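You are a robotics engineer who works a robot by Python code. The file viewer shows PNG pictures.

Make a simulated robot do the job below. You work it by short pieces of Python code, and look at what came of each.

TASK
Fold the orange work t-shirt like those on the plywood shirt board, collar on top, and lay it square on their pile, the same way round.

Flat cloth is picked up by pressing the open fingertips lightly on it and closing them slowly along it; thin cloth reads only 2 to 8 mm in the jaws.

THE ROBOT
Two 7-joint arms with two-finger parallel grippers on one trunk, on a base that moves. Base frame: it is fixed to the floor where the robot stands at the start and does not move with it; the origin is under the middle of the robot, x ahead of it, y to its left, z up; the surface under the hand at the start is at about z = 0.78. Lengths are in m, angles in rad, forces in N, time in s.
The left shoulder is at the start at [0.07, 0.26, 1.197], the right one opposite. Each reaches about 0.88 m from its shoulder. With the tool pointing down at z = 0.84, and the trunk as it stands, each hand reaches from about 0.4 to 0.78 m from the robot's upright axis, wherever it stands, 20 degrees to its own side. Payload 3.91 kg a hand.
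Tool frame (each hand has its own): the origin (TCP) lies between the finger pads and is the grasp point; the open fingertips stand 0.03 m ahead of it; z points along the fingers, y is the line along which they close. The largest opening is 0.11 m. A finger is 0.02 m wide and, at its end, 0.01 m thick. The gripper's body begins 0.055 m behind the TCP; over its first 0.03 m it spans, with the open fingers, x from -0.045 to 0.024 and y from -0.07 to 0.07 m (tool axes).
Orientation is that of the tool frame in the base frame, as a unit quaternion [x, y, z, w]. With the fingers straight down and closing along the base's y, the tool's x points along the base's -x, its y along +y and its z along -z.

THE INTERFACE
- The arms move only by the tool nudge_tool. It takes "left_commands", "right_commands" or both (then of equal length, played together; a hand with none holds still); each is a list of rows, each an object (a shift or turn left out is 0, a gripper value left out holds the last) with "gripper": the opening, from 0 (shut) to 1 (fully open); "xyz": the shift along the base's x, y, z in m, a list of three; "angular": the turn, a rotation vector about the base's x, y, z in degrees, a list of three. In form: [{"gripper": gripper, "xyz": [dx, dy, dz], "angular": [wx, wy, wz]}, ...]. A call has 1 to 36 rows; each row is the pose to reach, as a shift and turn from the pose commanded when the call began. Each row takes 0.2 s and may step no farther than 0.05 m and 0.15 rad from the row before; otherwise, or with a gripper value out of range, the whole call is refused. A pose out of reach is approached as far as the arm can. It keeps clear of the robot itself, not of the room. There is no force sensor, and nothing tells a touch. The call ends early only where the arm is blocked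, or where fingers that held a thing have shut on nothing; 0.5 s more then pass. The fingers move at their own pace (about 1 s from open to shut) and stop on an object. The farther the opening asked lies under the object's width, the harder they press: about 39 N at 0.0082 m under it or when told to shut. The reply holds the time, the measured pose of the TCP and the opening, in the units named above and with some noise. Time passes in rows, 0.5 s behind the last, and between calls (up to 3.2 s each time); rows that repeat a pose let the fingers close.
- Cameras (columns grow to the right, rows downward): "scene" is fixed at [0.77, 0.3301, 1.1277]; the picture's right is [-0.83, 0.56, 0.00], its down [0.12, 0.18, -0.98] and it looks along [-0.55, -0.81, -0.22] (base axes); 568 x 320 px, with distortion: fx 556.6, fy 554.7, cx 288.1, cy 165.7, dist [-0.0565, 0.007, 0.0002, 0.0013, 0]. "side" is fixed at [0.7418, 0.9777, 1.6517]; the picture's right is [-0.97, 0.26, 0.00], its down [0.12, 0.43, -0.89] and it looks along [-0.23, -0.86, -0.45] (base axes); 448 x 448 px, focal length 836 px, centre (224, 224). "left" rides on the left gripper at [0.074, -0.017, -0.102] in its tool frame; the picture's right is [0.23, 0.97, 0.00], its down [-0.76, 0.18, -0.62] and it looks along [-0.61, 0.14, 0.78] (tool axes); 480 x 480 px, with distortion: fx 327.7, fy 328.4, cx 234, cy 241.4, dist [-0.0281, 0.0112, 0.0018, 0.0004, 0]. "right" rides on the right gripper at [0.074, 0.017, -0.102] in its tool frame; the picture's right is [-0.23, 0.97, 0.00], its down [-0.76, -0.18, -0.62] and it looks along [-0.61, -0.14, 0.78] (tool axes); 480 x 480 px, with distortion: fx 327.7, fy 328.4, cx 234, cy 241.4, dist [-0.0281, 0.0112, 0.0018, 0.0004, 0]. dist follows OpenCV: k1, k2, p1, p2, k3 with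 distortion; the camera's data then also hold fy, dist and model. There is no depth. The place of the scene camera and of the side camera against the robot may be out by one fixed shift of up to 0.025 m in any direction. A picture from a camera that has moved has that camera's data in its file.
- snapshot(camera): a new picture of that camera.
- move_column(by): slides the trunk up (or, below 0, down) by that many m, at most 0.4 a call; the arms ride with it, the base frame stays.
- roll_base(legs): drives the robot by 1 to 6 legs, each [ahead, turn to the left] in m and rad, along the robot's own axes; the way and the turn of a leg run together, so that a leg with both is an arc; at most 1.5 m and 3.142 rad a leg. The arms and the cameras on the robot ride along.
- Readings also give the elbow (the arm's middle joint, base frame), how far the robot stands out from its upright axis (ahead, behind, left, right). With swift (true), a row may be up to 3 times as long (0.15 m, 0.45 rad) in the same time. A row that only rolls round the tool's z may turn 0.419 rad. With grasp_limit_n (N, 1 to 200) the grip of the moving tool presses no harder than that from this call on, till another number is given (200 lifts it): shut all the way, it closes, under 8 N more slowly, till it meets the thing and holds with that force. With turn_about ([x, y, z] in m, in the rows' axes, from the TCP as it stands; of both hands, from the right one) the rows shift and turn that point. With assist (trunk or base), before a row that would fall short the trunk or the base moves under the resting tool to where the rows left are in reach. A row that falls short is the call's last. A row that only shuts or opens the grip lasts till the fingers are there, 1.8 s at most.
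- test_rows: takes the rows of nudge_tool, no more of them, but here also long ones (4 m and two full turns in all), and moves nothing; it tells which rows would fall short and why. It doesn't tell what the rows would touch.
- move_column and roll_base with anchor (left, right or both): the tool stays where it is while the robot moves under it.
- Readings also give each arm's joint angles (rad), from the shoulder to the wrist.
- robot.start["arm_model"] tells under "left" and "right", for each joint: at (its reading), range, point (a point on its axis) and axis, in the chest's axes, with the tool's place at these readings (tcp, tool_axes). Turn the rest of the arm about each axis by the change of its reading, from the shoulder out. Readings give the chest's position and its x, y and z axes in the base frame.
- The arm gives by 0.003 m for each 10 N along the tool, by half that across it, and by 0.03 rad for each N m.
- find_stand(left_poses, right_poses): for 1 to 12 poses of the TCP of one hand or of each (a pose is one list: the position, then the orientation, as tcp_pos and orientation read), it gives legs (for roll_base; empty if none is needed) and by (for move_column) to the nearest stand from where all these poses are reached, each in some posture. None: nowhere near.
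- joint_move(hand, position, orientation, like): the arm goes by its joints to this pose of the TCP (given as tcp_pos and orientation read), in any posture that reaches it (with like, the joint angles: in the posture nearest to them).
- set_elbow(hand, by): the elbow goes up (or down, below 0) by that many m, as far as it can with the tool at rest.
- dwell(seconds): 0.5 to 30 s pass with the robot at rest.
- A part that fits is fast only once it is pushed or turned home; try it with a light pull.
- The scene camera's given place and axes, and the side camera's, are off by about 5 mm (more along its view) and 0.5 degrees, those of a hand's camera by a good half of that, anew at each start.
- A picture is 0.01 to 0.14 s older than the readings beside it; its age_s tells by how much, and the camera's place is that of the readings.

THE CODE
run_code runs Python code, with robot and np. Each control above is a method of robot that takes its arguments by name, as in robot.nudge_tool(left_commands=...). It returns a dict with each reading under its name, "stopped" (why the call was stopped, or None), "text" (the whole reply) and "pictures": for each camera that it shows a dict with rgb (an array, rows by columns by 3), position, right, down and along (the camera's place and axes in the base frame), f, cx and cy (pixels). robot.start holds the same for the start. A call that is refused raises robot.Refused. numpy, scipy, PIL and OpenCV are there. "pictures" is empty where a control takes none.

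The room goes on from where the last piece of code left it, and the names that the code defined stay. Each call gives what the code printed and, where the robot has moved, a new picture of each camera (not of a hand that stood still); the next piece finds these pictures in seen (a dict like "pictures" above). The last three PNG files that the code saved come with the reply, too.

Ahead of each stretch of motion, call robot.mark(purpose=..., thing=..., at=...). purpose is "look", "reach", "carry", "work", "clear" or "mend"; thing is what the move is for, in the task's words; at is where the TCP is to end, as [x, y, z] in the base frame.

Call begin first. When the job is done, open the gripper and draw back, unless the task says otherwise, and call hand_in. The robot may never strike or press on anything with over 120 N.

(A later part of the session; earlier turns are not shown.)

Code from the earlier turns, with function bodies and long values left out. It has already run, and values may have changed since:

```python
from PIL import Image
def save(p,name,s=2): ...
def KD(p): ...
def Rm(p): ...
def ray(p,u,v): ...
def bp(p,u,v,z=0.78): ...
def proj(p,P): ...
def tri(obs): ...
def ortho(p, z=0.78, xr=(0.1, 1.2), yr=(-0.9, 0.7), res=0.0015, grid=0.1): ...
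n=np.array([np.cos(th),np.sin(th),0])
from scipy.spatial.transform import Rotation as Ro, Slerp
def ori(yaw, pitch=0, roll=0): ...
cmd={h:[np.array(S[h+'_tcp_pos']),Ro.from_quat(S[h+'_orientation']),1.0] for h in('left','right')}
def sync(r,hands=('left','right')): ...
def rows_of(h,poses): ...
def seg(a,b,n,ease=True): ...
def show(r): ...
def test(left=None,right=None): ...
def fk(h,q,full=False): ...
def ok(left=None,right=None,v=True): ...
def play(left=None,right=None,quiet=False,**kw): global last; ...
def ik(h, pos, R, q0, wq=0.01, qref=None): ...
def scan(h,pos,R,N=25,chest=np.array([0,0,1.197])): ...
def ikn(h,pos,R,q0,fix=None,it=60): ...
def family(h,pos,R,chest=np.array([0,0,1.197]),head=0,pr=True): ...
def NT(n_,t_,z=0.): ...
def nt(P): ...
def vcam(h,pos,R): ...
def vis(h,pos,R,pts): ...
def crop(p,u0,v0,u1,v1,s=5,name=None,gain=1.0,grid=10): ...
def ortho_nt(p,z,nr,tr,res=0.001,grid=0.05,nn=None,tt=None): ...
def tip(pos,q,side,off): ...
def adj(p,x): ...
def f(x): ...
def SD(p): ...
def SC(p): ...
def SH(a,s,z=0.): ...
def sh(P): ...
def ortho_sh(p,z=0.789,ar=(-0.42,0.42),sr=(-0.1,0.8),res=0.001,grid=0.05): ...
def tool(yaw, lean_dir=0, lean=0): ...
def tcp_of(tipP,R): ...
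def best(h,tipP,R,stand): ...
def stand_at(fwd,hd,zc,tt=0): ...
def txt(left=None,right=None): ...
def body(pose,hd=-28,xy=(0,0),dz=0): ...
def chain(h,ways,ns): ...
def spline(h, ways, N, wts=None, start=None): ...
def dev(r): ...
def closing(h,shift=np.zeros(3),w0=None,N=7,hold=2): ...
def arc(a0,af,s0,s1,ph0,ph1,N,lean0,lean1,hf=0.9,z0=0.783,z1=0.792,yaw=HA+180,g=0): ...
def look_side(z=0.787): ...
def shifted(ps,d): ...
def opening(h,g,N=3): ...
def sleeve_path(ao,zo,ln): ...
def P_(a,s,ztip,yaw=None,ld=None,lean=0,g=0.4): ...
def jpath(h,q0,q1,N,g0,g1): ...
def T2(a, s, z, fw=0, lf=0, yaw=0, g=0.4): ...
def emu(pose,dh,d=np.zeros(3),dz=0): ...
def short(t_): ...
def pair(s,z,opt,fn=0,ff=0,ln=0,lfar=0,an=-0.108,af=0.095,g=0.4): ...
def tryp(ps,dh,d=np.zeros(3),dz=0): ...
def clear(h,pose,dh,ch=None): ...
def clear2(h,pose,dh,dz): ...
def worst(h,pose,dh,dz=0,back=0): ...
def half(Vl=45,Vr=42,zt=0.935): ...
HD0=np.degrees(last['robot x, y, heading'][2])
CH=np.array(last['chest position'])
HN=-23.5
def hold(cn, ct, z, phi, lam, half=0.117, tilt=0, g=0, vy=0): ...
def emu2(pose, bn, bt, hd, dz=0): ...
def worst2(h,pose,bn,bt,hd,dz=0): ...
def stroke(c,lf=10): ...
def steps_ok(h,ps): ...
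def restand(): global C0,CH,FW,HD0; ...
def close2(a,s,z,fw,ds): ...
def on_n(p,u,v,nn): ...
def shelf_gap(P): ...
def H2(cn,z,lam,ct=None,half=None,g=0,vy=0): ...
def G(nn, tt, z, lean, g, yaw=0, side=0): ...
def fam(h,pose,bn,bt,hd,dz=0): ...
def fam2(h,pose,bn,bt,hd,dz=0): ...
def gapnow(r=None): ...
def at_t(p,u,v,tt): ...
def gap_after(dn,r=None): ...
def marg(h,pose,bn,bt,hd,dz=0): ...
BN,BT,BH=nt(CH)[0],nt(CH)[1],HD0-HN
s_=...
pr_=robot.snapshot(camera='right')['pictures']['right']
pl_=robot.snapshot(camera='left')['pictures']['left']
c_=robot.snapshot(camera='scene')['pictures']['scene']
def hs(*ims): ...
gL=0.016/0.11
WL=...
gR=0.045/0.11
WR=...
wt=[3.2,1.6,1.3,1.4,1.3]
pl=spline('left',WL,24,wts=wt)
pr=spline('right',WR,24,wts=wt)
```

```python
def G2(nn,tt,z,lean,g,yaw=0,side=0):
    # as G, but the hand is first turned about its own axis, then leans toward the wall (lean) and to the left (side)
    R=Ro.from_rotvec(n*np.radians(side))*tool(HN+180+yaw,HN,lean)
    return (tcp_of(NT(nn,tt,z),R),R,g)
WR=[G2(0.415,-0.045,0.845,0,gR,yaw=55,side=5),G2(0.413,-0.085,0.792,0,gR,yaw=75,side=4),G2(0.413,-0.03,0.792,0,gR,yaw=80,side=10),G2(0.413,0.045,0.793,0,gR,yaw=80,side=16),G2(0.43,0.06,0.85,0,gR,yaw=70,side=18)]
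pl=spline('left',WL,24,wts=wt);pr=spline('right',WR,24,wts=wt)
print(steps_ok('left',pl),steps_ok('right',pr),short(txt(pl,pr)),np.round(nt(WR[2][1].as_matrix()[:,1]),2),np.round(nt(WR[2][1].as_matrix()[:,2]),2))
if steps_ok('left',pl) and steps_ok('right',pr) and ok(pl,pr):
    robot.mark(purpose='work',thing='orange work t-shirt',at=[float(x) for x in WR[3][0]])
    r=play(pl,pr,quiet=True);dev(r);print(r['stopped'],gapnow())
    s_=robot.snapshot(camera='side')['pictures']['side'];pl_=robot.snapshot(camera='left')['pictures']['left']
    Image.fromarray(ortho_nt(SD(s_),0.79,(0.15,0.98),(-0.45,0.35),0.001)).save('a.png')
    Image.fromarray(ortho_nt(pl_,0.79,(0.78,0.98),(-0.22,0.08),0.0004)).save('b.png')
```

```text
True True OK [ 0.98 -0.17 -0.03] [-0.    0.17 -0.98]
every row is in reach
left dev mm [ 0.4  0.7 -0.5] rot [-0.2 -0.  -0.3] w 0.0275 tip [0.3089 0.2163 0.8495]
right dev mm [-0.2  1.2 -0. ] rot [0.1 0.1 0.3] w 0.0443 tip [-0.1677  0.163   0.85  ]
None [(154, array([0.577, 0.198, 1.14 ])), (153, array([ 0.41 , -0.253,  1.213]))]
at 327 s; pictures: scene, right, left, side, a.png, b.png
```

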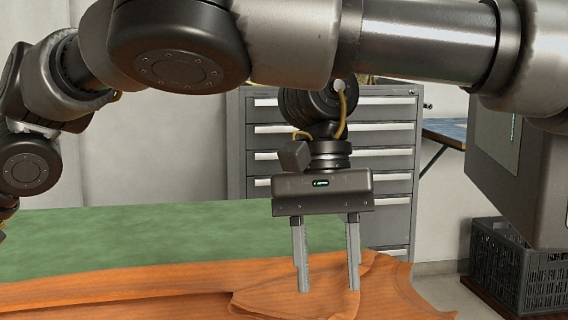

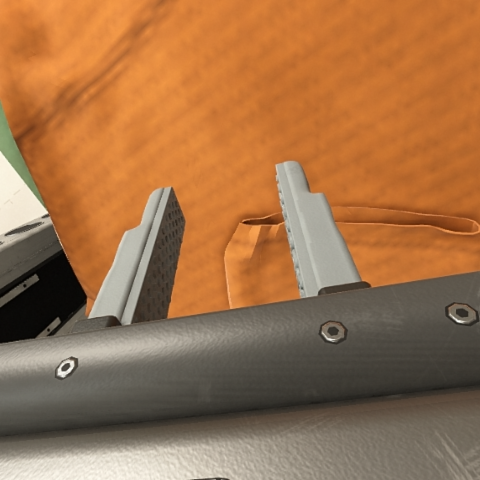

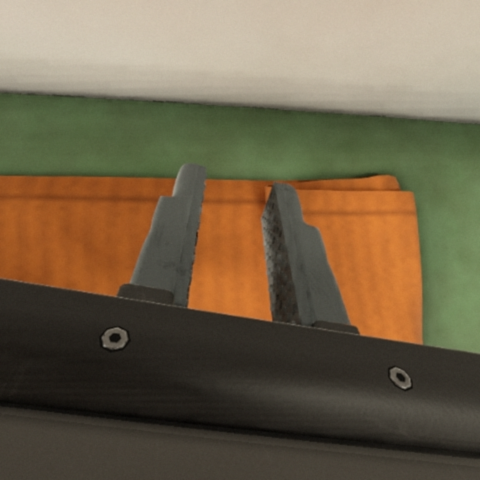

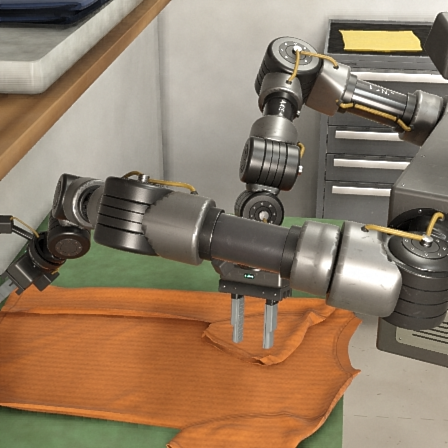

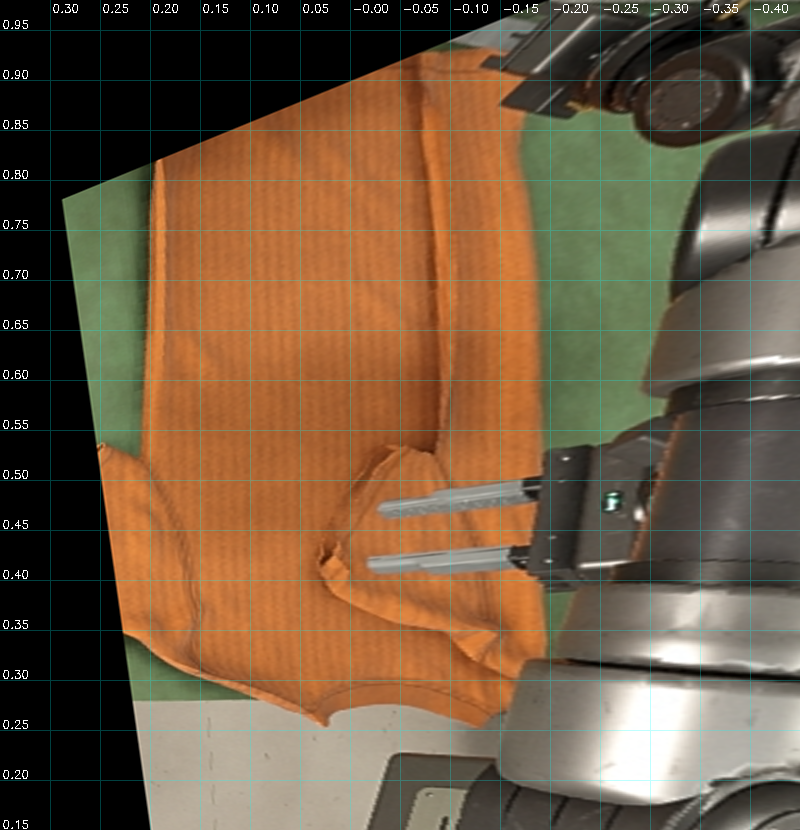

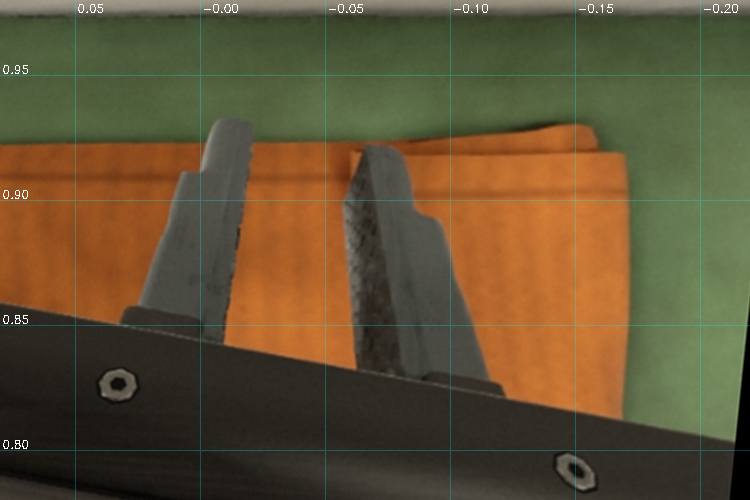

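```python
for hd in(12,15,18):
    print(hd,[round(marg('right',G(nn_,0.178,0.786,46,0,yaw=28),BN,BT,hd),2) for nn_ in(0.85,0.875,0.90)],[round(marg('left',G(0.41,tt,z_,0,0,side=sd_),BN,BT,hd),2) for tt,z_,sd_ in[(0.31,0.785,0),(0.09,0.96,0),(-0.08,0.81,0),(-0.08,0.81,-12),(-0.15,0.79,-22)]])
HD=13
a=emu2(G(0.475,0.29,0.925,10,0.4),BN,BT,HD);b=emu2(G(0.81,0.15,0.875,42,0.38,yaw=26),BN,BT,HD)
WL=[G(0.80,0.04,0.895,38,0.3,yaw=-12),G(0.66,0.075,0.925,24,0.36,yaw=-20),a]
WR=[G2(0.45,-0.13,0.91,5,0.4,yaw=35,side=6),G2(0.60,-0.25,0.91,22,0.4,yaw=10),b]
pl=spline('left',WL,16,wts=[1,1,1]);pr=spline('right',WR,16,wts=[1.1,1,0.9])
print(steps_ok('left',pl),steps_ok('right',pr),short(txt(pl,pr)),[worst2('left',pl[i],BN,BT,BH) for i in(3,7,11,15)],[worst2('right',pr[i],BN,BT,BH) for i in(3,7,11,15)])
print(worst2('right',G(0.81,0.15,0.875,42,0.38,yaw=26),BN,BT,HD),worst2('left',G(0.475,0.29,0.925,10,0.4),BN,BT,HD))
```

```text
12 [np.float64(0.4), np.float64(0.33), -9] [np.float64(0.24), np.float64(0.41), np.float64(-0.06), np.float64(0.1), np.float64(0.05)]
15 [np.float64(0.5), np.float64(0.44), np.float64(0.35)] [np.float64(0.29), np.float64(0.37), np.float64(-0.11), np.float64(0.05), np.float64(0.0)]
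18 [np.float64(0.59), np.float64(0.55), np.float64(0.48)] [np.float64(0.35), np.float64(0.33), np.float64(-0.16), np.float64(0.01), np.float64(-0.05)]
True True OK [54, 15, 18, 16] [150, 152, 125, 146]
85 153
at 327 s; pictures: scene, side
```

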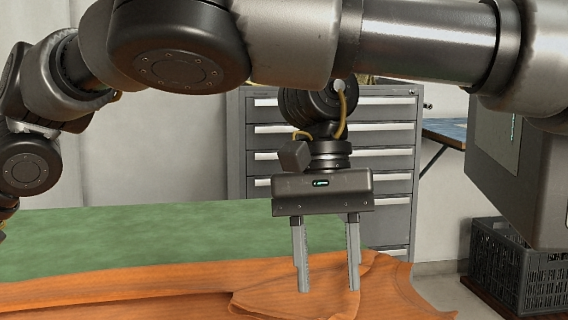

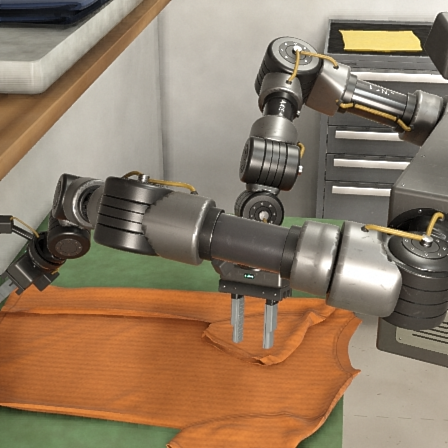

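```python
HD=12.5
a=emu2(G(0.47,0.285,0.905,10,0.4),BN,BT,HD);b=emu2(G(0.815,0.15,0.875,42,0.38,yaw=26),BN,BT,HD)
WL=[G(0.80,0.04,0.875,38,0.3,yaw=-12),G(0.66,0.075,0.895,24,0.36,yaw=-20),a]
WR=[G2(0.45,-0.13,0.90,5,0.4,yaw=35,side=6),G2(0.60,-0.25,0.90,22,0.4,yaw=10),b]
pl=spline('left',WL,16,wts=[1,1,1]);pr=spline('right',WR,16,wts=[1.1,1,0.9])
if steps_ok('left',pl) and steps_ok('right',pr) and ok(pl,pr):
    robot.mark(purpose='reach',thing='orange work t-shirt',at=[float(x) for x in G(0.42,0.31,0.785,0,0)[0]])
    r=play(pl,pr,quiet=True);print(r['stopped'],gapnow())
    if not r['short']:
        r=robot.roll_base(legs=[[0.0,float(np.radians(HD-BH))]]);last=r;sync(r);restand();print(r['stopped'],gapnow())
        BN,BT,BH=nt(CH)[0],nt(CH)[1],HD0-HN
        pr_=robot.snapshot(camera='right')['pictures']['right'];pl_=robot.snapshot(camera='left')['pictures']['left']
        hs(ortho_nt(pl_,0.785,(0.29,0.59),(0.1,0.4),0.0005),ortho_nt(pr_,0.785,(0.68,0.98),(0.0,0.3),0.0005)).save('a.png')
```

```text
every row is in reach
None [(40, array([0.537, 0.299, 1.26 ])), (169, array([ 0.409, -0.36 ,  1.167]))]
stand [0.059 0.006 1.093] 12.9
None [(169, array([0.328, 0.497, 1.26 ])), (130, array([ 0.545, -0.138,  1.166]))]
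at 333 s; pictures: scene, right, left, side, a.png
```

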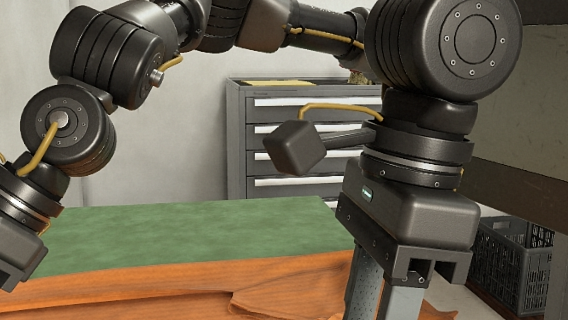

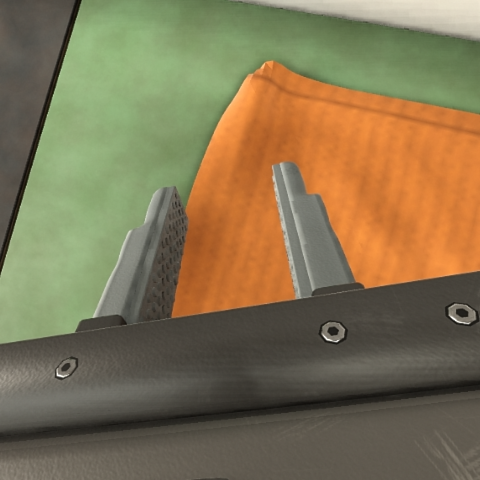

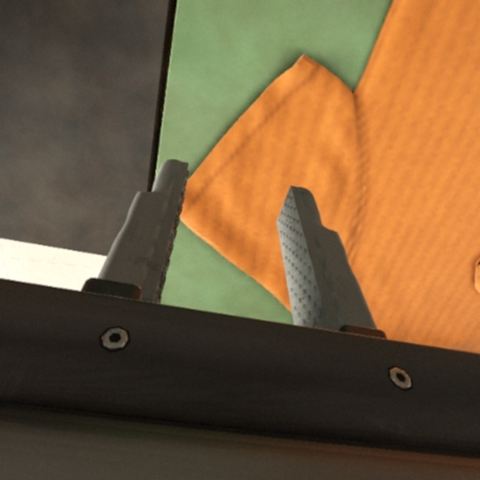

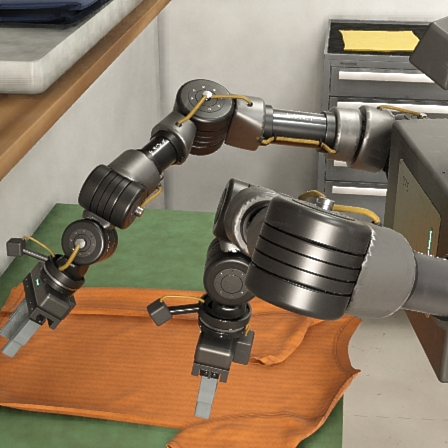

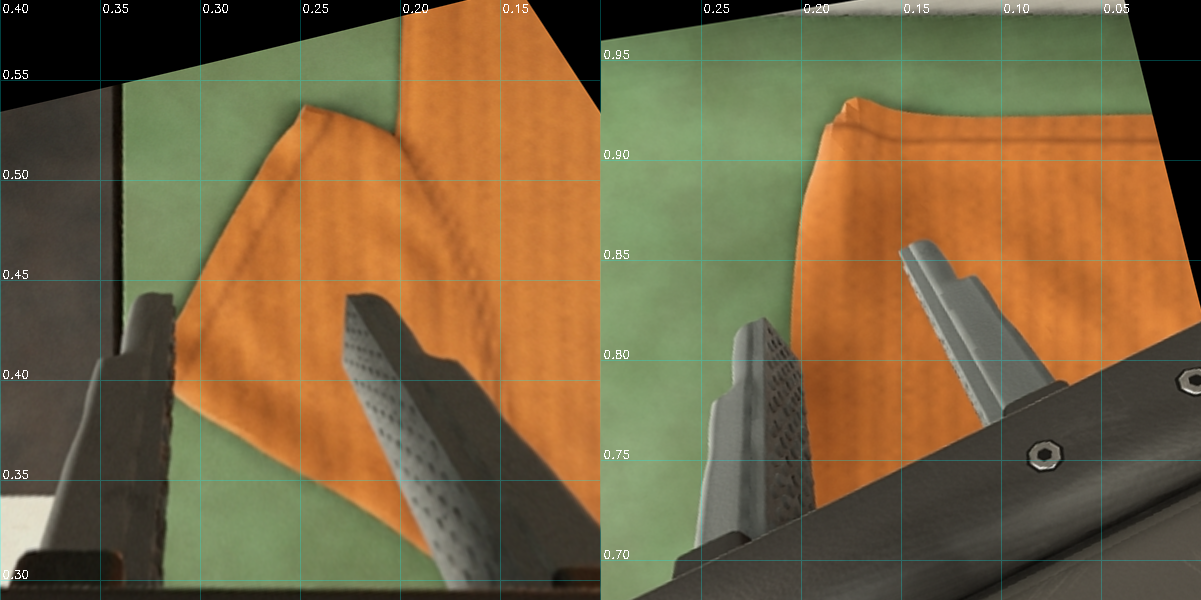

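```python
a=G(0.425,0.297,0.7805,0,0.037/0.11);b=G(0.873,0.181,0.7865,47,0.04/0.11,yaw=26)
pl=spline('left',[G(0.43,0.296,0.83,2,0.037/0.11),a],7);pr=spline('right',[G(0.858,0.173,0.82,46,0.04/0.11,yaw=26),b],7)
print(short(txt(pl,pr)))
if steps_ok('left',pl) and steps_ok('right',pr) and ok(pl,pr):
    r=play(pl,pr,quiet=True);dev(r)
    if not r['short']:
        r=play(closing('left',N=5),closing('right',N=5),quiet=True);dev(r);print(r['stopped'])
        WL=[G(0.423,0.287,0.83,0,0),G(0.42,0.225,0.91,0,0),G(0.418,0.10,0.955,0,0),G(0.416,0.0,0.905,0,0,side=-3),G(0.415,-0.045,0.835,0,0,side=-8)]
        WR=[G(0.872,0.177,0.808,47,0,yaw=25),G(0.871,0.148,0.84,47,0,yaw=21,side=5),G(0.87,0.105,0.855,47,0,yaw=16,side=16),G(0.87,0.065,0.842,47,0,yaw=10,side=30),G(0.87,0.04,0.824,47,0,yaw=6,side=40)]
        wt=[0.6,1,1.3,1.1,0.9]
        pl=spline('left',WL,19,wts=wt);pr=spline('right',WR,19,wts=wt)
        print(steps_ok('left',pl),steps_ok('right',pr),short(txt(pl,pr)))
        if r['left_width']>0.001 and r['right_width']>0.001 and steps_ok('left',pl) and steps_ok('right',pr) and ok(pl,pr):
            robot.mark(purpose='work',thing='orange work t-shirt',at=[float(x) for x in WL[-1][0]])
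            r=play(pl,pr,quiet=True);dev(r);print(r['stopped'],gapnow())
        s_=robot.snapshot(camera='side')['pictures']['side'];pr_=robot.snapshot(camera='right')['pictures']['right'];pl_=robot.snapshot(camera='left')['pictures']['left']
        Image.fromarray(ortho_nt(SD(s_),0.79,(0.15,0.98),(-0.35,0.35),0.001)).save('a.png')
        hs(ortho_nt(pl_,0.795,(0.25,0.52),(-0.15,0.15),0.0005),ortho_nt(pr_,0.795,(0.71,0.98),(-0.1,0.2),0.0005)).save('b.png')
```

```text
OK
every row is in reach
left dev mm [-0.2  0.   1.9] rot [-0.2 -0.1 -0.2] w 0.0375 tip [-0.1905 -0.0717  0.7824]
right dev mm [-1.  -0.2  2.5] rot [-0.  -0.5  0.2] w 0.0383 tip [0.2646 0.0092 0.7892]
left dev mm [0. 0. 2.] rot [-0.4 -0.   0.2] w 0.0057 tip [-0.1903 -0.0717  0.7825]
right dev mm [-0.1 -0.1  2.7] rot [ 0.  -0.3 -0.2] w 0.0032 tip [0.2654 0.0088 0.7893]
None
True True OK
every row is in reach
left dev mm [-0.   0.2  0.1] rot [-0.2 -0.1  0.1] w 0.0027 tip [-0.1735  0.2698  0.8351]
right dev mm [-0.  -0.4 -0.2] rot [ 0.1 -0.1 -0.2] w 0.0032 tip [0.2737 0.1499 0.8239]
None [(143, array([0.426, 0.22 , 1.211])), (236, array([ 0.555, -0.306,  1.058]))]
at 347 s; pictures: scene, right, left, side, a.png, b.png
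```

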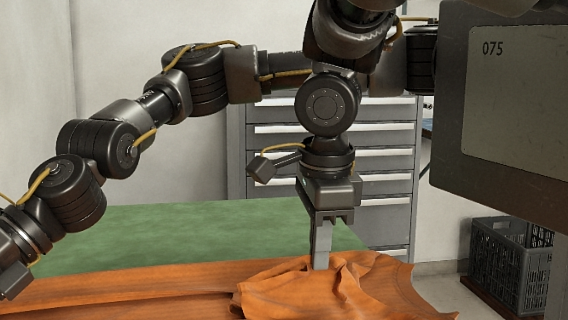

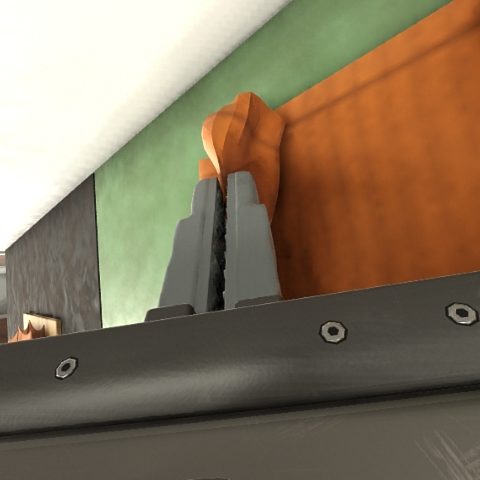

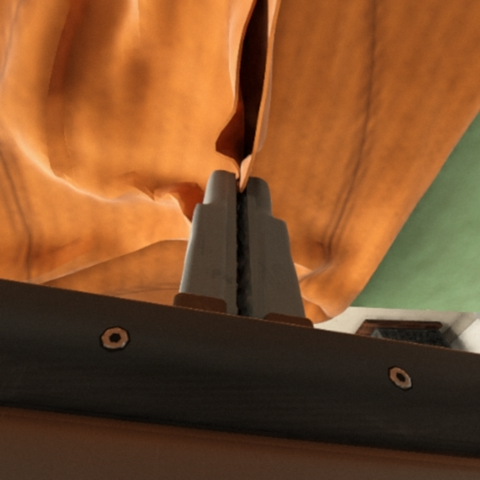

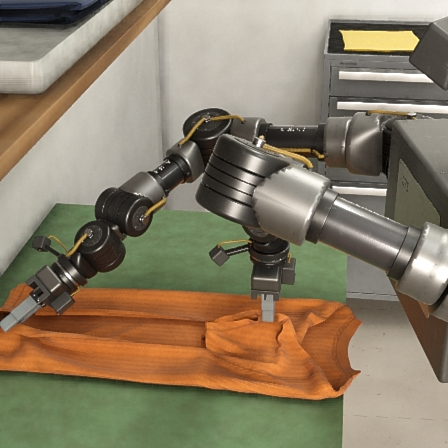

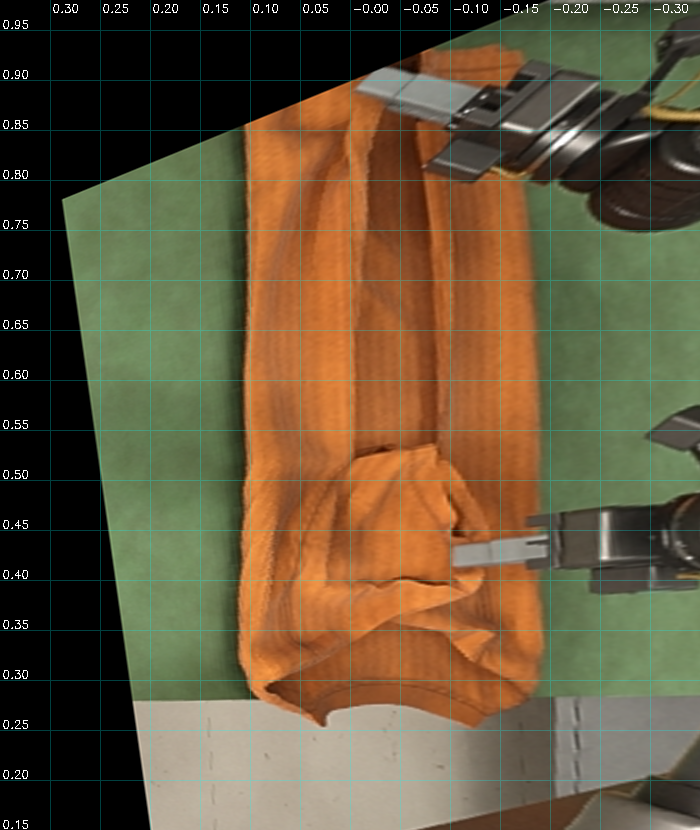

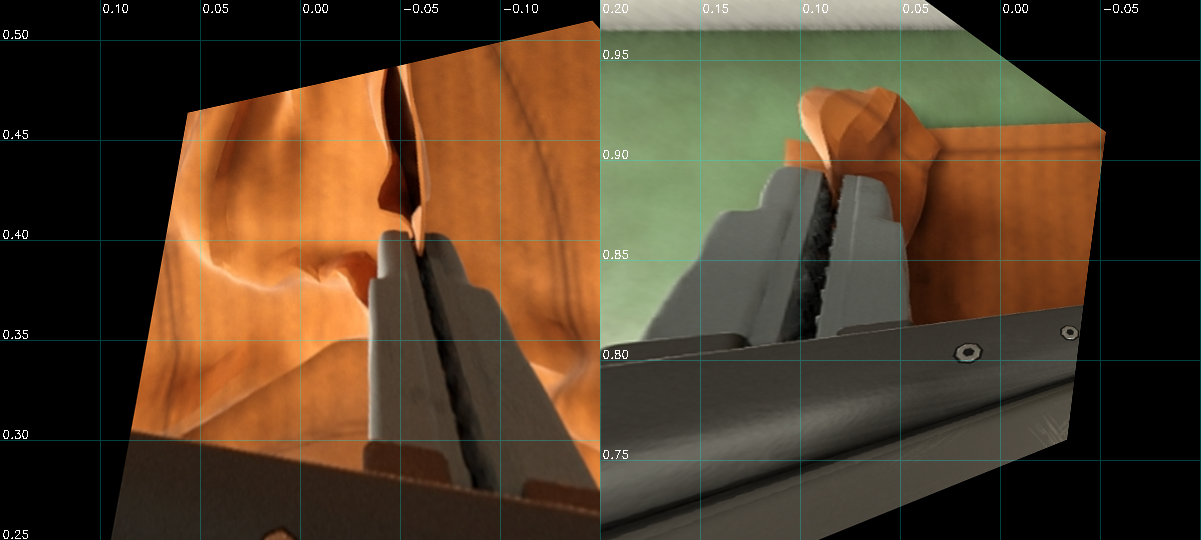

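```python
pl=seg(cmd['left'],G(0.42,-0.102,0.825,0,0,side=-16),6);pr=seg(cmd['right'],G(0.872,0.026,0.822,47,0,yaw=6,side=42),6)
print(short(txt(pl,pr)))
if ok(pl,pr):
    r=play(pl,pr,quiet=True);dev(r);print(r['stopped'],gapnow(),r['left_joint angles'])
    s_=robot.snapshot(camera='side')['pictures']['side']
    Image.fromarray(ortho_nt(SD(s_),0.79,(0.2,0.98),(-0.3,0.25),0.0008)).save('a.png')
```

```text
OK
every row is in reach
left dev mm [ 0.1  0.2 -0.6] rot [-0.1  0.2  0. ] w 0.0027 tip [-0.1642  0.3261  0.8244]
right dev mm [ 0.1 -0.4  0.1] rot [ 0.1 -0.  -0. ] w 0.0032 tip [0.2768 0.1635 0.8221]
None [(161, array([0.432, 0.206, 1.182])), (241, array([ 0.551, -0.32 ,  1.053]))] [1.847, -0.321, -1.792, 1.763, -0.946, 0.112, 0.34]
at 349 s; pictures: scene, right, left, side, a.png
```

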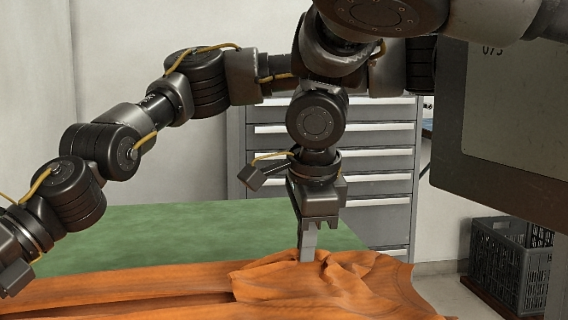

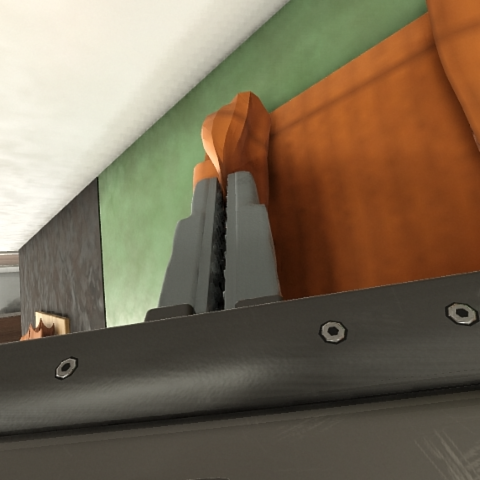

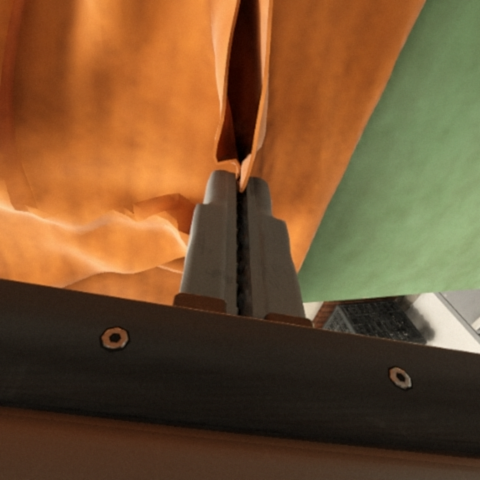

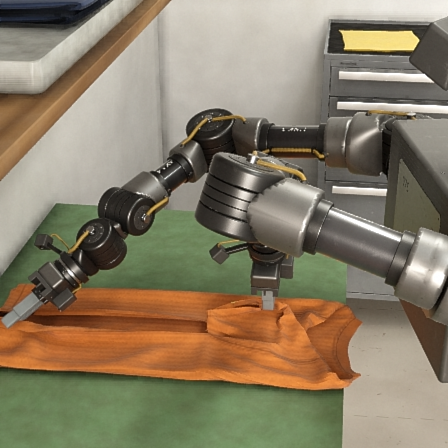

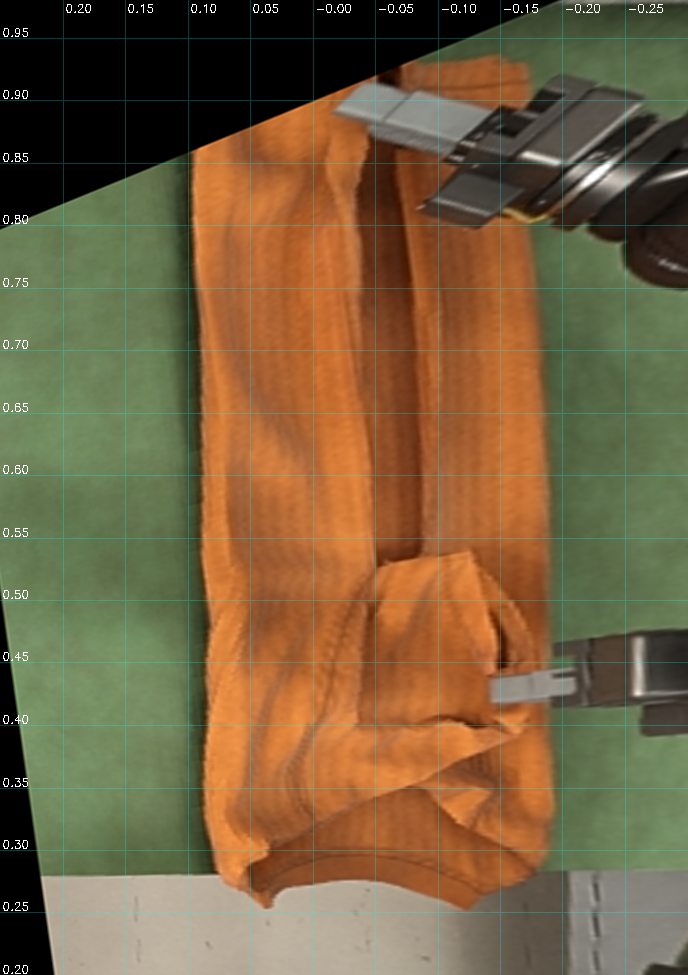

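```python
a=G(0.42,-0.108,0.812,0,0,side=-18);a2=G(0.42,-0.118,0.806,0,0.03/0.11,side=-20)
pl=seg(cmd['left'],a,2)+[(a[0]*(1-u)+a2[0]*u,a2[1],a2[2]) for u in(0.3,0.6,1)]+spline('left',[G(0.422,-0.135,0.825,0,0.33,side=-23),G(0.45,-0.07,0.885,5,0.38,side=-14),G(0.48,0.03,0.915,10,0.4,side=-4)],10,start=a2)
b=G(0.874,0.022,0.819,47,0,yaw=6,side=42);b2=(b[0],b[1],0.028/0.11)
pr=seg(cmd['right'],b,2)+[b2]*3+spline('right',[G(0.862,-0.02,0.84,46,0.28,yaw=6,side=36),G(0.85,-0.01,0.875,44,0.2,yaw=10,side=12),G(0.85,0.03,0.875,44,0.16,yaw=14,side=2)],10,start=b2)
print(steps_ok('left',pl),steps_ok('right',pr),short(txt(pl,pr)))
if steps_ok('left',pl) and steps_ok('right',pr) and ok(pl,pr):
    robot.mark(purpose='clear',thing='orange work t-shirt',at=[float(x) for x in pl[-1][0]])
    r=play(pl,pr,quiet=True);dev(r);print(r['stopped'],gapnow())
    s_=robot.snapshot(camera='side')['pictures']['side'];pr_=robot.snapshot(camera='right')['pictures']['right'];pl_=robot.snapshot(camera='left')['pictures']['left']
    Image.fromarray(ortho_nt(SD(s_),0.795,(0.2,0.98),(-0.3,0.25),0.0008)).save('a.png')
    hs(ortho_nt(pl_,0.795,(0.28,0.58),(-0.2,0.15),0.0005),ortho_nt(pr_,0.79,(0.68,0.98),(-0.12,0.18),0.0005)).save('b.png')
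```

```text
True True OK
every row is in reach
left dev mm [-0.1  0.9 -0.1] rot [ 0.   0.1 -0.3] w 0.0427 tip [-0.1152  0.1893  0.9149]
right dev mm [-0.5 -0.1  0.5] rot [ 0.1 -0.2 -0. ] w 0.0189 tip [0.2539 0.1612 0.8756]
None [(124, array([0.399, 0.276, 1.281])), (133, array([ 0.557, -0.232,  1.161]))]
at 353 s; pictures: scene, right, left, side, a.png, b.png
```

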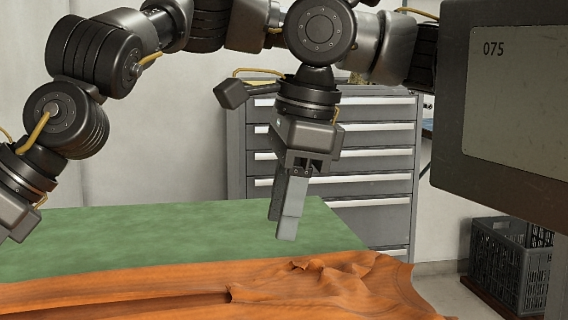

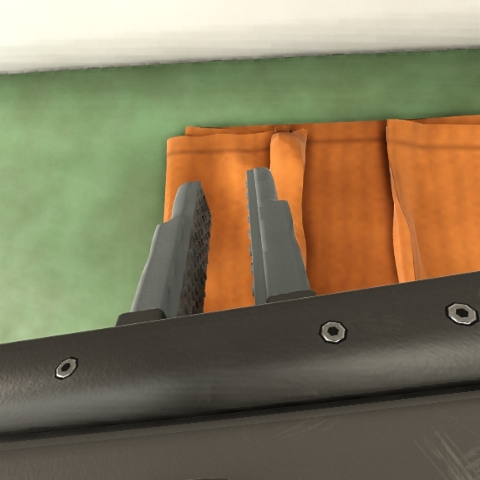

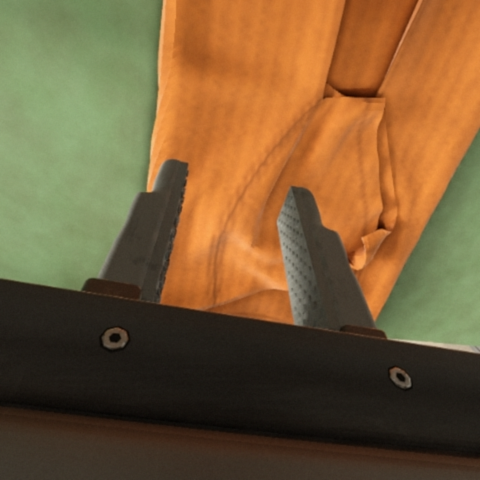

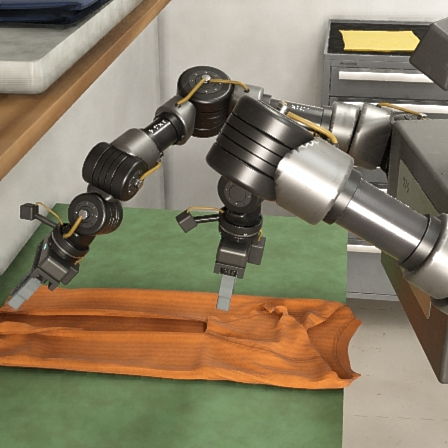

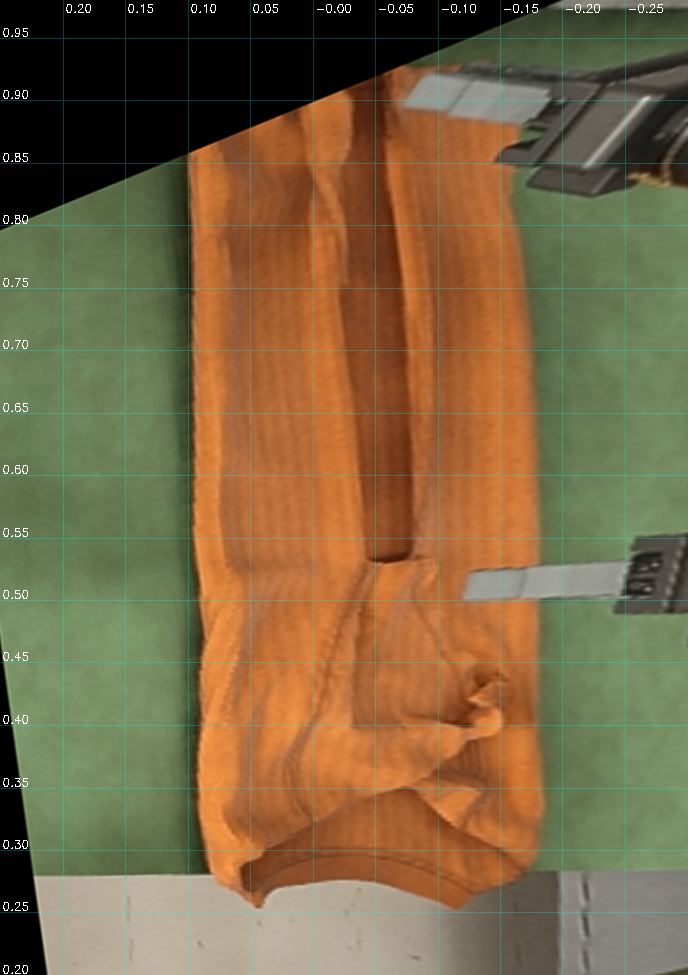

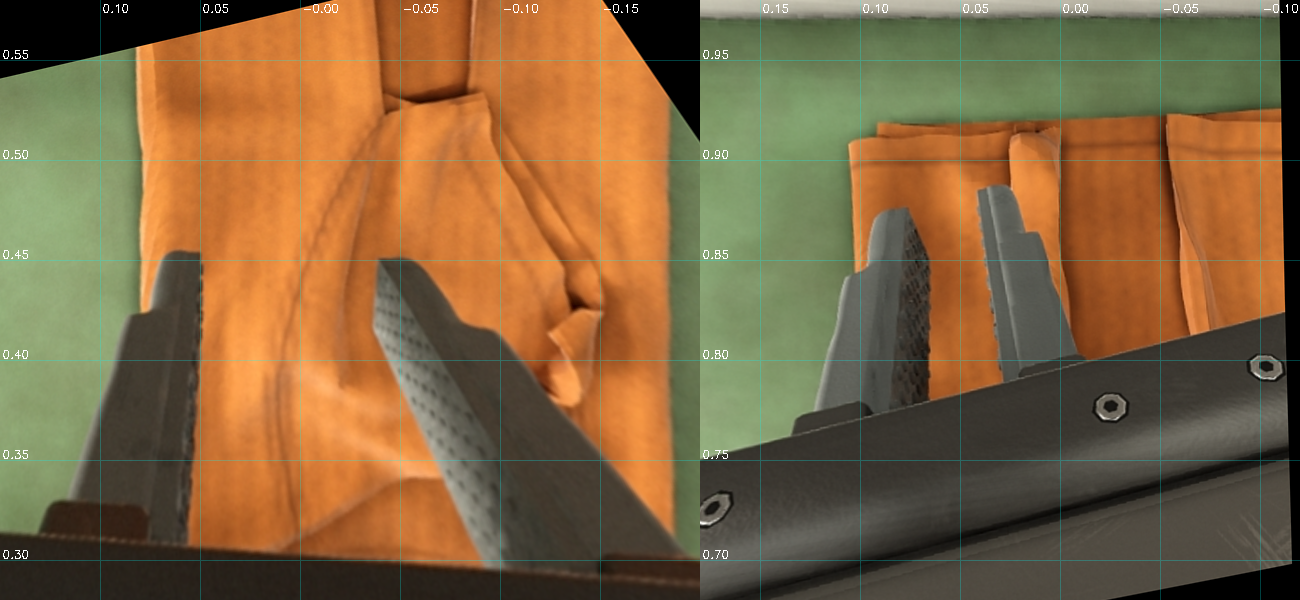

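```python
HD=-1.0
a=emu2(G(0.47,0.068,0.86,2,0.0),BN,BT,HD);b=emu2(G(0.49,-0.165,0.87,4,0.0),BN,BT,HD)
pl=spline('left',[a],13);pr=spline('right',[G(0.68,-0.03,0.885,26,0.05,yaw=14),b],13)
print(steps_ok('left',pl),steps_ok('right',pr),short(txt(pl,pr)),[worst2('right',pr[i],BN,BT,BH) for i in(3,6,9,12)])
print([round(marg('right',G(nn_,-0.165,0.783,0,0),BN,BT,HD),2) for nn_ in(0.47,0.425)],[round(marg('left',G(nn_,0.068,0.783,0,0),BN,BT,HD),2) for nn_ in(0.47,0.425)])
if steps_ok('left',pl) and steps_ok('right',pr) and ok(pl,pr):
    robot.mark(purpose='work',thing='orange work t-shirt',at=[float(x) for x in G(0.427,0.068,0.783,0,0)[0]])
    r=play(pl,pr,quiet=True);print(r['stopped'],gapnow())
    if not r['short']:
        r=robot.roll_base(legs=[[0.0,float(np.radians(HD-BH))]]);last=r;sync(r);restand();print(r['stopped'],gapnow())
        BN,BT,BH=nt(CH)[0],nt(CH)[1],HD0-HN
        a=G(0.472,0.068,0.7828,0,0);b=G(0.472,-0.164,0.7828,0,0)
        pl=seg(cmd['left'],a,5)+[a]+seg(a,G(0.429,0.068,0.7828,0,0),6);pr=seg(cmd['right'],b,5)+[b]+seg(b,G(0.429,-0.164,0.7828,0,0),6)
        if ok(pl,pr):
            r=play(pl,pr,quiet=True);dev(r);print(r['stopped'])
            s_=robot.snapshot(camera='side')['pictures']['side']
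            Image.fromarray(ortho_nt(SD(s_),0.79,(0.15,0.98),(-0.3,0.25),0.0008)).save('a.png')
```

```text
True True OK [35, 25, 26, 25]
[np.float64(0.31), np.float64(0.15)] [np.float64(0.44), np.float64(0.29)]
every row is in reach
None [(140, array([0.4  , 0.381, 1.247])), (62, array([ 0.531, -0.284,  1.239]))]
stand [0.059 0.006 1.093] -1.2
None [(80, array([0.48 , 0.288, 1.247])), (108, array([ 0.447, -0.39 ,  1.239]))]
every row is in reach
left dev mm [ 1.1 -0.1  1.6] rot [-0.4 -0.3 -0. ] w 0.0 tip [-0.1672  0.1558  0.7844]
right dev mm [0.9 0.8 1.8] rot [-0.1 -0.1 -0. ] w 0.0 tip [-0.1497  0.3864  0.7846]
None
at 360 s; pictures: scene, right, left, side, a.png
```

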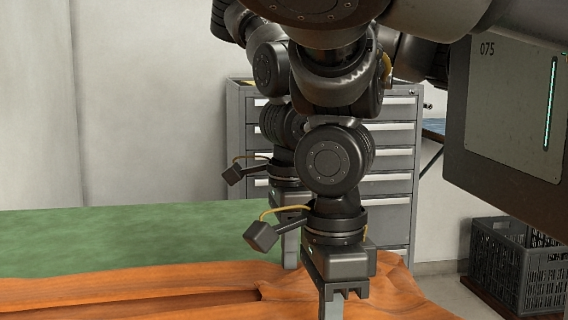

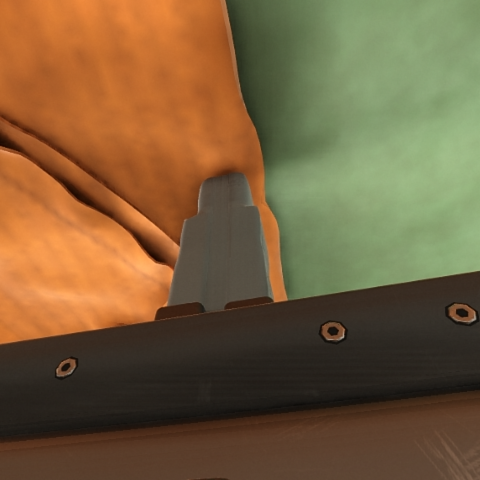

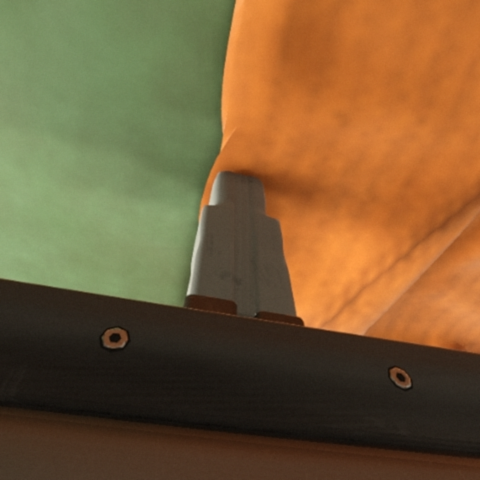

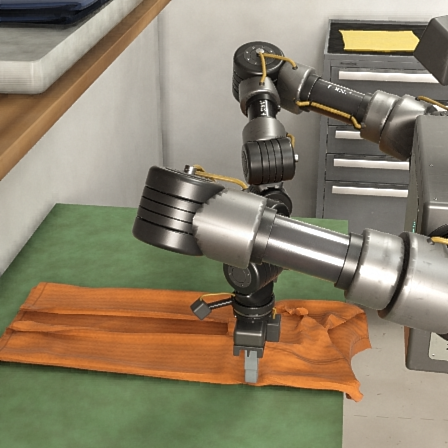

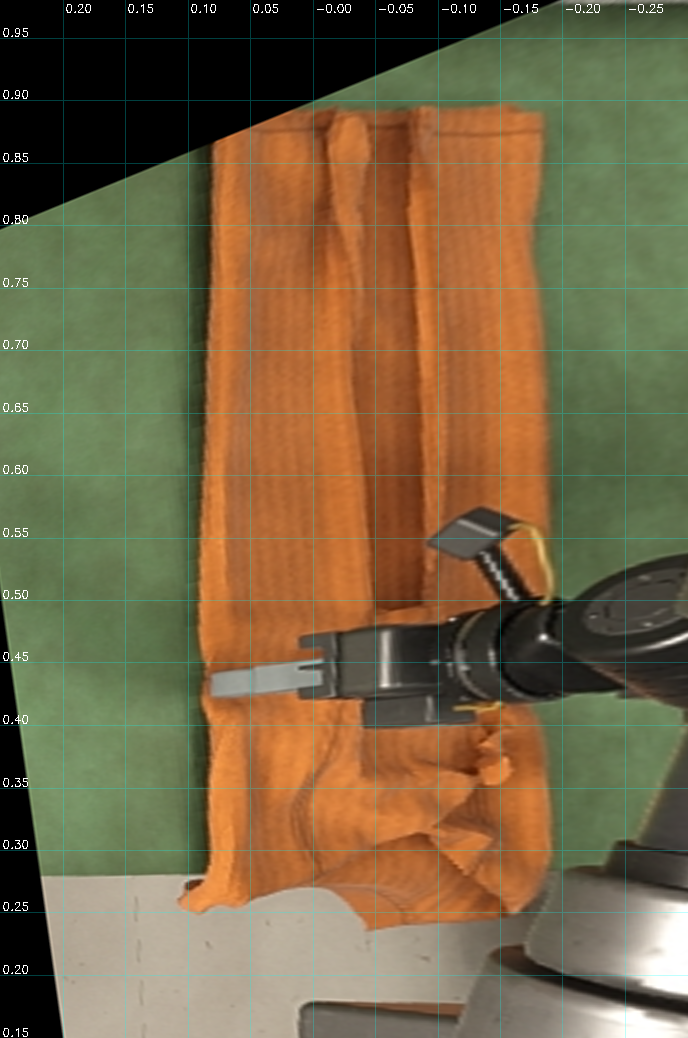

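```python
def E(nn,z,lam,g,ct=-0.048,half=0.117,vy=0,cam=-90):
    # edge grip: fingers close in the vertical plane through n; lam: lean toward the wall; vy>0: fingers point inward
    out=[]
    for sg in(1,-1):
        c=cam if np.isscalar(cam) else cam[0 if sg>0 else 1]
        R=Ro.from_euler('z',-sg*vy,degrees=True)*tool(HN+180+c+sg*vy*0,HN,lam)
        out.append((tcp_of(NT(nn,ct+sg*half,z),R),R,g))
    return out
for bn in(-0.30,-0.36,-0.42):
  for dz in(0.11,0,-0.1):
    o=[]
    for ln in(45,60,75):
        o.append('G%d %.2f/%.2f'%(ln,marg('left',G(0.28,0.07,0.825,ln,0),bn,0.01,-1.2,dz),marg('right',G(0.28,-0.165,0.825,ln,0),bn,0.01,-1.2,dz)))
    for ln in(60,70,80,90):
        e=E(0.274,0.788,ln,0);o.append('E%d %.2f/%.2f'%(ln,marg('left',e[0],bn,0.01,-1.2,dz),marg('right',e[1],bn,0.01,-1.2,dz)))
    print(bn,dz,' | '.join(o))
for ln in(60,70,80):
    e=E(0.274,0.788,ln,0);print(ln,fam2('left',e[0],-0.40,0.01,-1.2,0),fam2('right',e[1],-0.40,0.01,-1.2,0))
```

```text
-0.3 0.11 G45 0.27/0.47 | G60 0.05/0.27 | G75 0.21/0.27 | E60 0.07/0.07 | E70 -0.04/0.65 | E80 0.15/0.64 | E90 -0.92/0.61
-0.3 0 G45 0.27/0.27 | G60 0.06/0.07 | G75 -0.71/0.33 | E60 0.03/0.36 | E70 -0.52/0.38 | E80 -1.26/0.46 | E90 -2.05/0.55
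-0.3 -0.1 G45 0.27/0.30 | G60 0.16/0.15 | G75 -0.27/-0.99 | E60 0.02/0.07 | E70 -0.18/0.20 | E80 -0.81/0.23 | E90 -1.42/0.07
-0.36 0.11 G45 0.47/0.64 | G60 0.67/0.71 | G75 0.21/-0.96 | E60 0.56/0.80 | E70 0.07/0.72 | E80 0.07/0.69 | E90 -0.04/0.64
-0.36 0 G45 0.34/0.47 | G60 0.25/0.51 | G75 0.38/0.27 | E60 0.23/0.56 | E70 0.01/0.07 | E80 0.26/0.62 | E90 0.15/0.62
-0.36 -0.1 G45 0.35/0.42 | G60 0.27/0.31 | G75 0.04/0.39 | E60 0.26/0.29 | E70 0.07/0.12 | E80 -0.38/0.42 | E90 -1.08/0.49
-0.42 0.11 G45 0.63/0.78 | G60 0.70/0.92 | G75 0.55/0.68 | E60 0.61/0.89 | E70 0.60/0.81 | E80 0.51/0.71 | E90 -9.00/0.61
-0.42 0 G45 0.47/0.51 | G60 0.60/0.74 | G75 0.47/0.74 | E60 0.59/0.76 | E70 0.52/0.77 | E80 0.27/0.72 | E90 -0.01/0.69
-0.42 -0.1 G45 0.44/0.47 | G60 0.36/0.47 | G75 0.30/0.59 | E60 0.35/0.51 | E70 0.27/0.62 | E80 0.22/0.64 | E90 -0.18/0.66
60 0.59 [ 1.2  0.3 -1.5  1.7 -0.9 -1.3 -2.3] 0.69 [ 1.3  0.6 -1.7  1.8 -0.5 -1.2  0.6]
70 0.42 [ 1.5  0.1 -2.1  1.7 -1.  -1.3 -1.6] 0.71 [ 0.9  0.5 -1.5  1.8  0.7 -1.1 -0.7]
80 0.07 [ 1.5 -0.1 -2.3  1.5 -1.4 -1.4 -1. ] 0.72 [ 0.4  0.3 -0.9  1.8  0.7 -0.7 -1.3]
at 360 s; pictures: none, as the robot has not moved
```

```python
for bn in(-0.34,-0.38,-0.42):
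    for ln in(60,70,80,90):
        e=E(0.274,0.788,ln,0,cam=(90,-90));print(bn,ln,fam2('left',e[0],bn,0.014,-1.2,0),'|',fam2('right',e[1],bn,0.014,-1.2,0))
    for ln in(55,65,75):
        print(bn,'G',ln,fam2('left',G(0.28,0.07,0.825,ln,0),bn,0.014,-1.2,0),'|',fam2('right',G(0.28,-0.165,0.825,ln,0),bn,0.014,-1.2,0))
e=E(0.274,0.788,70,0,cam=(90,-90));print(np.round(nt(e[0][1].as_matrix()[:,0]),2),np.round(nt(e[1][1].as_matrix()[:,0]),2),np.round(nt(e[0][1].as_matrix()[:,2]),2))
```

```text
-0.34 60 0.26 [ 0.9  0.3 -1.1  1.9 -1.2 -1.6  0.8] | 0.50 [ 0.6  0.4 -1.1  2.   0.9 -1.3 -1.4]
-0.34 70 0.16 [ 1.1  0.2 -1.5  1.8 -1.3 -1.7  1.2] | 0.27 [ 1.6  0.3 -2.3  2.  -0.8 -1.5  1.4]
-0.34 80 0.27 [ 1.4  0.2 -2.1  1.8 -0.6 -1.7  1.1] | 0.57 [ 0.3  0.3 -0.9  1.9  0.9 -0.7 -1.5]
-0.34 90 0.14 [ 1.4  0.1 -2.3  1.8 -0.5 -1.9  1.2] | 0.60 [ 0.3  0.3 -0.9  1.9  0.9 -0.4 -1.4]
-0.34 G 55 0.27 [ 1.9 -0.1 -2.3  1.9 -1.2 -0.8  0.5] | 0.37 [ 1.7  0.4 -2.1  2.  -1.1 -1.   0. ]
-0.34 G 65 0.30 [ 0.9  0.3 -1.1  1.9 -1.2 -1.6 -0.9] | 0.45 [ 1.4  0.6 -1.7  2.1 -1.  -1.4 -0.5]
-0.34 G 75 0.26 [ 1.1  0.3 -1.5  1.9 -1.2 -1.7 -0.4] | 0.38 [ 1.5  0.4 -2.1  2.  -1.1 -1.6 -0. ]
-0.38 60 0.27 [ 1.2  0.3 -1.5  1.7 -1.2 -1.4  1.1] | 0.62 [ 1.5  0.5 -1.9  1.9 -0.6 -1.2  0.9]
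-0.38 70 0.27 [ 1.4  0.1 -1.9  1.7 -1.2 -1.4  1.5] | 0.64 [ 0.6  0.4 -1.1  1.9  0.8 -1.  -1.2]
-0.38 80 0.40 [ 1.4  0.1 -2.1  1.7 -0.9 -1.6  1.4] | 0.68 [ 0.4  0.3 -0.9  1.8  0.8 -0.7 -1.4]
-0.38 90 0.26 [ 1.4  0.  -2.3  1.6 -0.7 -1.7  1.4] | 0.65 [ 0.3  0.3 -0.9  1.7  0.8 -0.4 -1.4]
-0.38 G 55 0.30 [ 1.7  0.1 -2.1  1.7 -1.2 -0.9  0.2] | 0.49 [ 1.6  0.5 -1.9  1.9 -1.  -1.  -0.4]
-0.38 G 65 0.25 [ 1.8 -0.1 -2.3  1.8 -1.2 -1.   0.5] | 0.57 [ 1.5  0.5 -1.9  1.9 -0.6 -1.3 -0.8]
-0.38 G 75 0.03 [ 1.7 -0.3 -2.5  1.7 -1.4 -1.1  0.9] | 0.07 [ 1.8  0.2 -2.5  1.9 -0.7 -1.4 -0. ]
-0.42 60 0.70 [ 1.2  0.3 -1.5  1.6 -0.7 -1.3  0.6] | 0.76 [ 1.3  0.6 -1.7  1.8 -0.5 -1.1  0.5]
-0.42 70 0.65 [ 1.3  0.3 -1.9  1.6  0.3 -1.4  0. ] | 0.77 [ 0.8  0.5 -1.3  1.7  0.6 -1.1 -0.8]
-0.42 80 0.27 [ 1.5  0.1 -2.3  1.6 -0.3 -1.5  1. ] | 0.73 [ 0.5  0.3 -0.9  1.7  0.7 -0.7 -1.2]
-0.42 90 0.07 [ 1.5 -0.  -2.5  1.5 -0.2 -1.6  1.1] | 0.70 [ 0.4  0.3 -0.9  1.6  0.8 -0.4 -1.3]
-0.42 G 55 0.47 [ 1.7  0.1 -2.1  1.6 -1.  -0.8 -0.1] | 0.65 [ 1.6  0.5 -1.9  1.7 -0.8 -0.9 -0.5]
-0.42 G 65 0.65 [ 1.2  0.3 -1.5  1.7 -0.5 -1.4 -1.2] | 0.71 [ 1.3  0.6 -1.7  1.8 -0.3 -1.2 -1.2]
-0.42 G 75 0.47 [ 1.6  0.1 -2.1  1.6 -0.9 -1.3 -0.2] | 0.75 [ 1.1  0.6 -1.7  1.8  0.7 -1.1 -2.1]
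[0. 1. 0.] [ 0. -1. -0.] [ 0.94 -0.   -0.34]
at 360 s; pictures: none, as the robot has not moved
```

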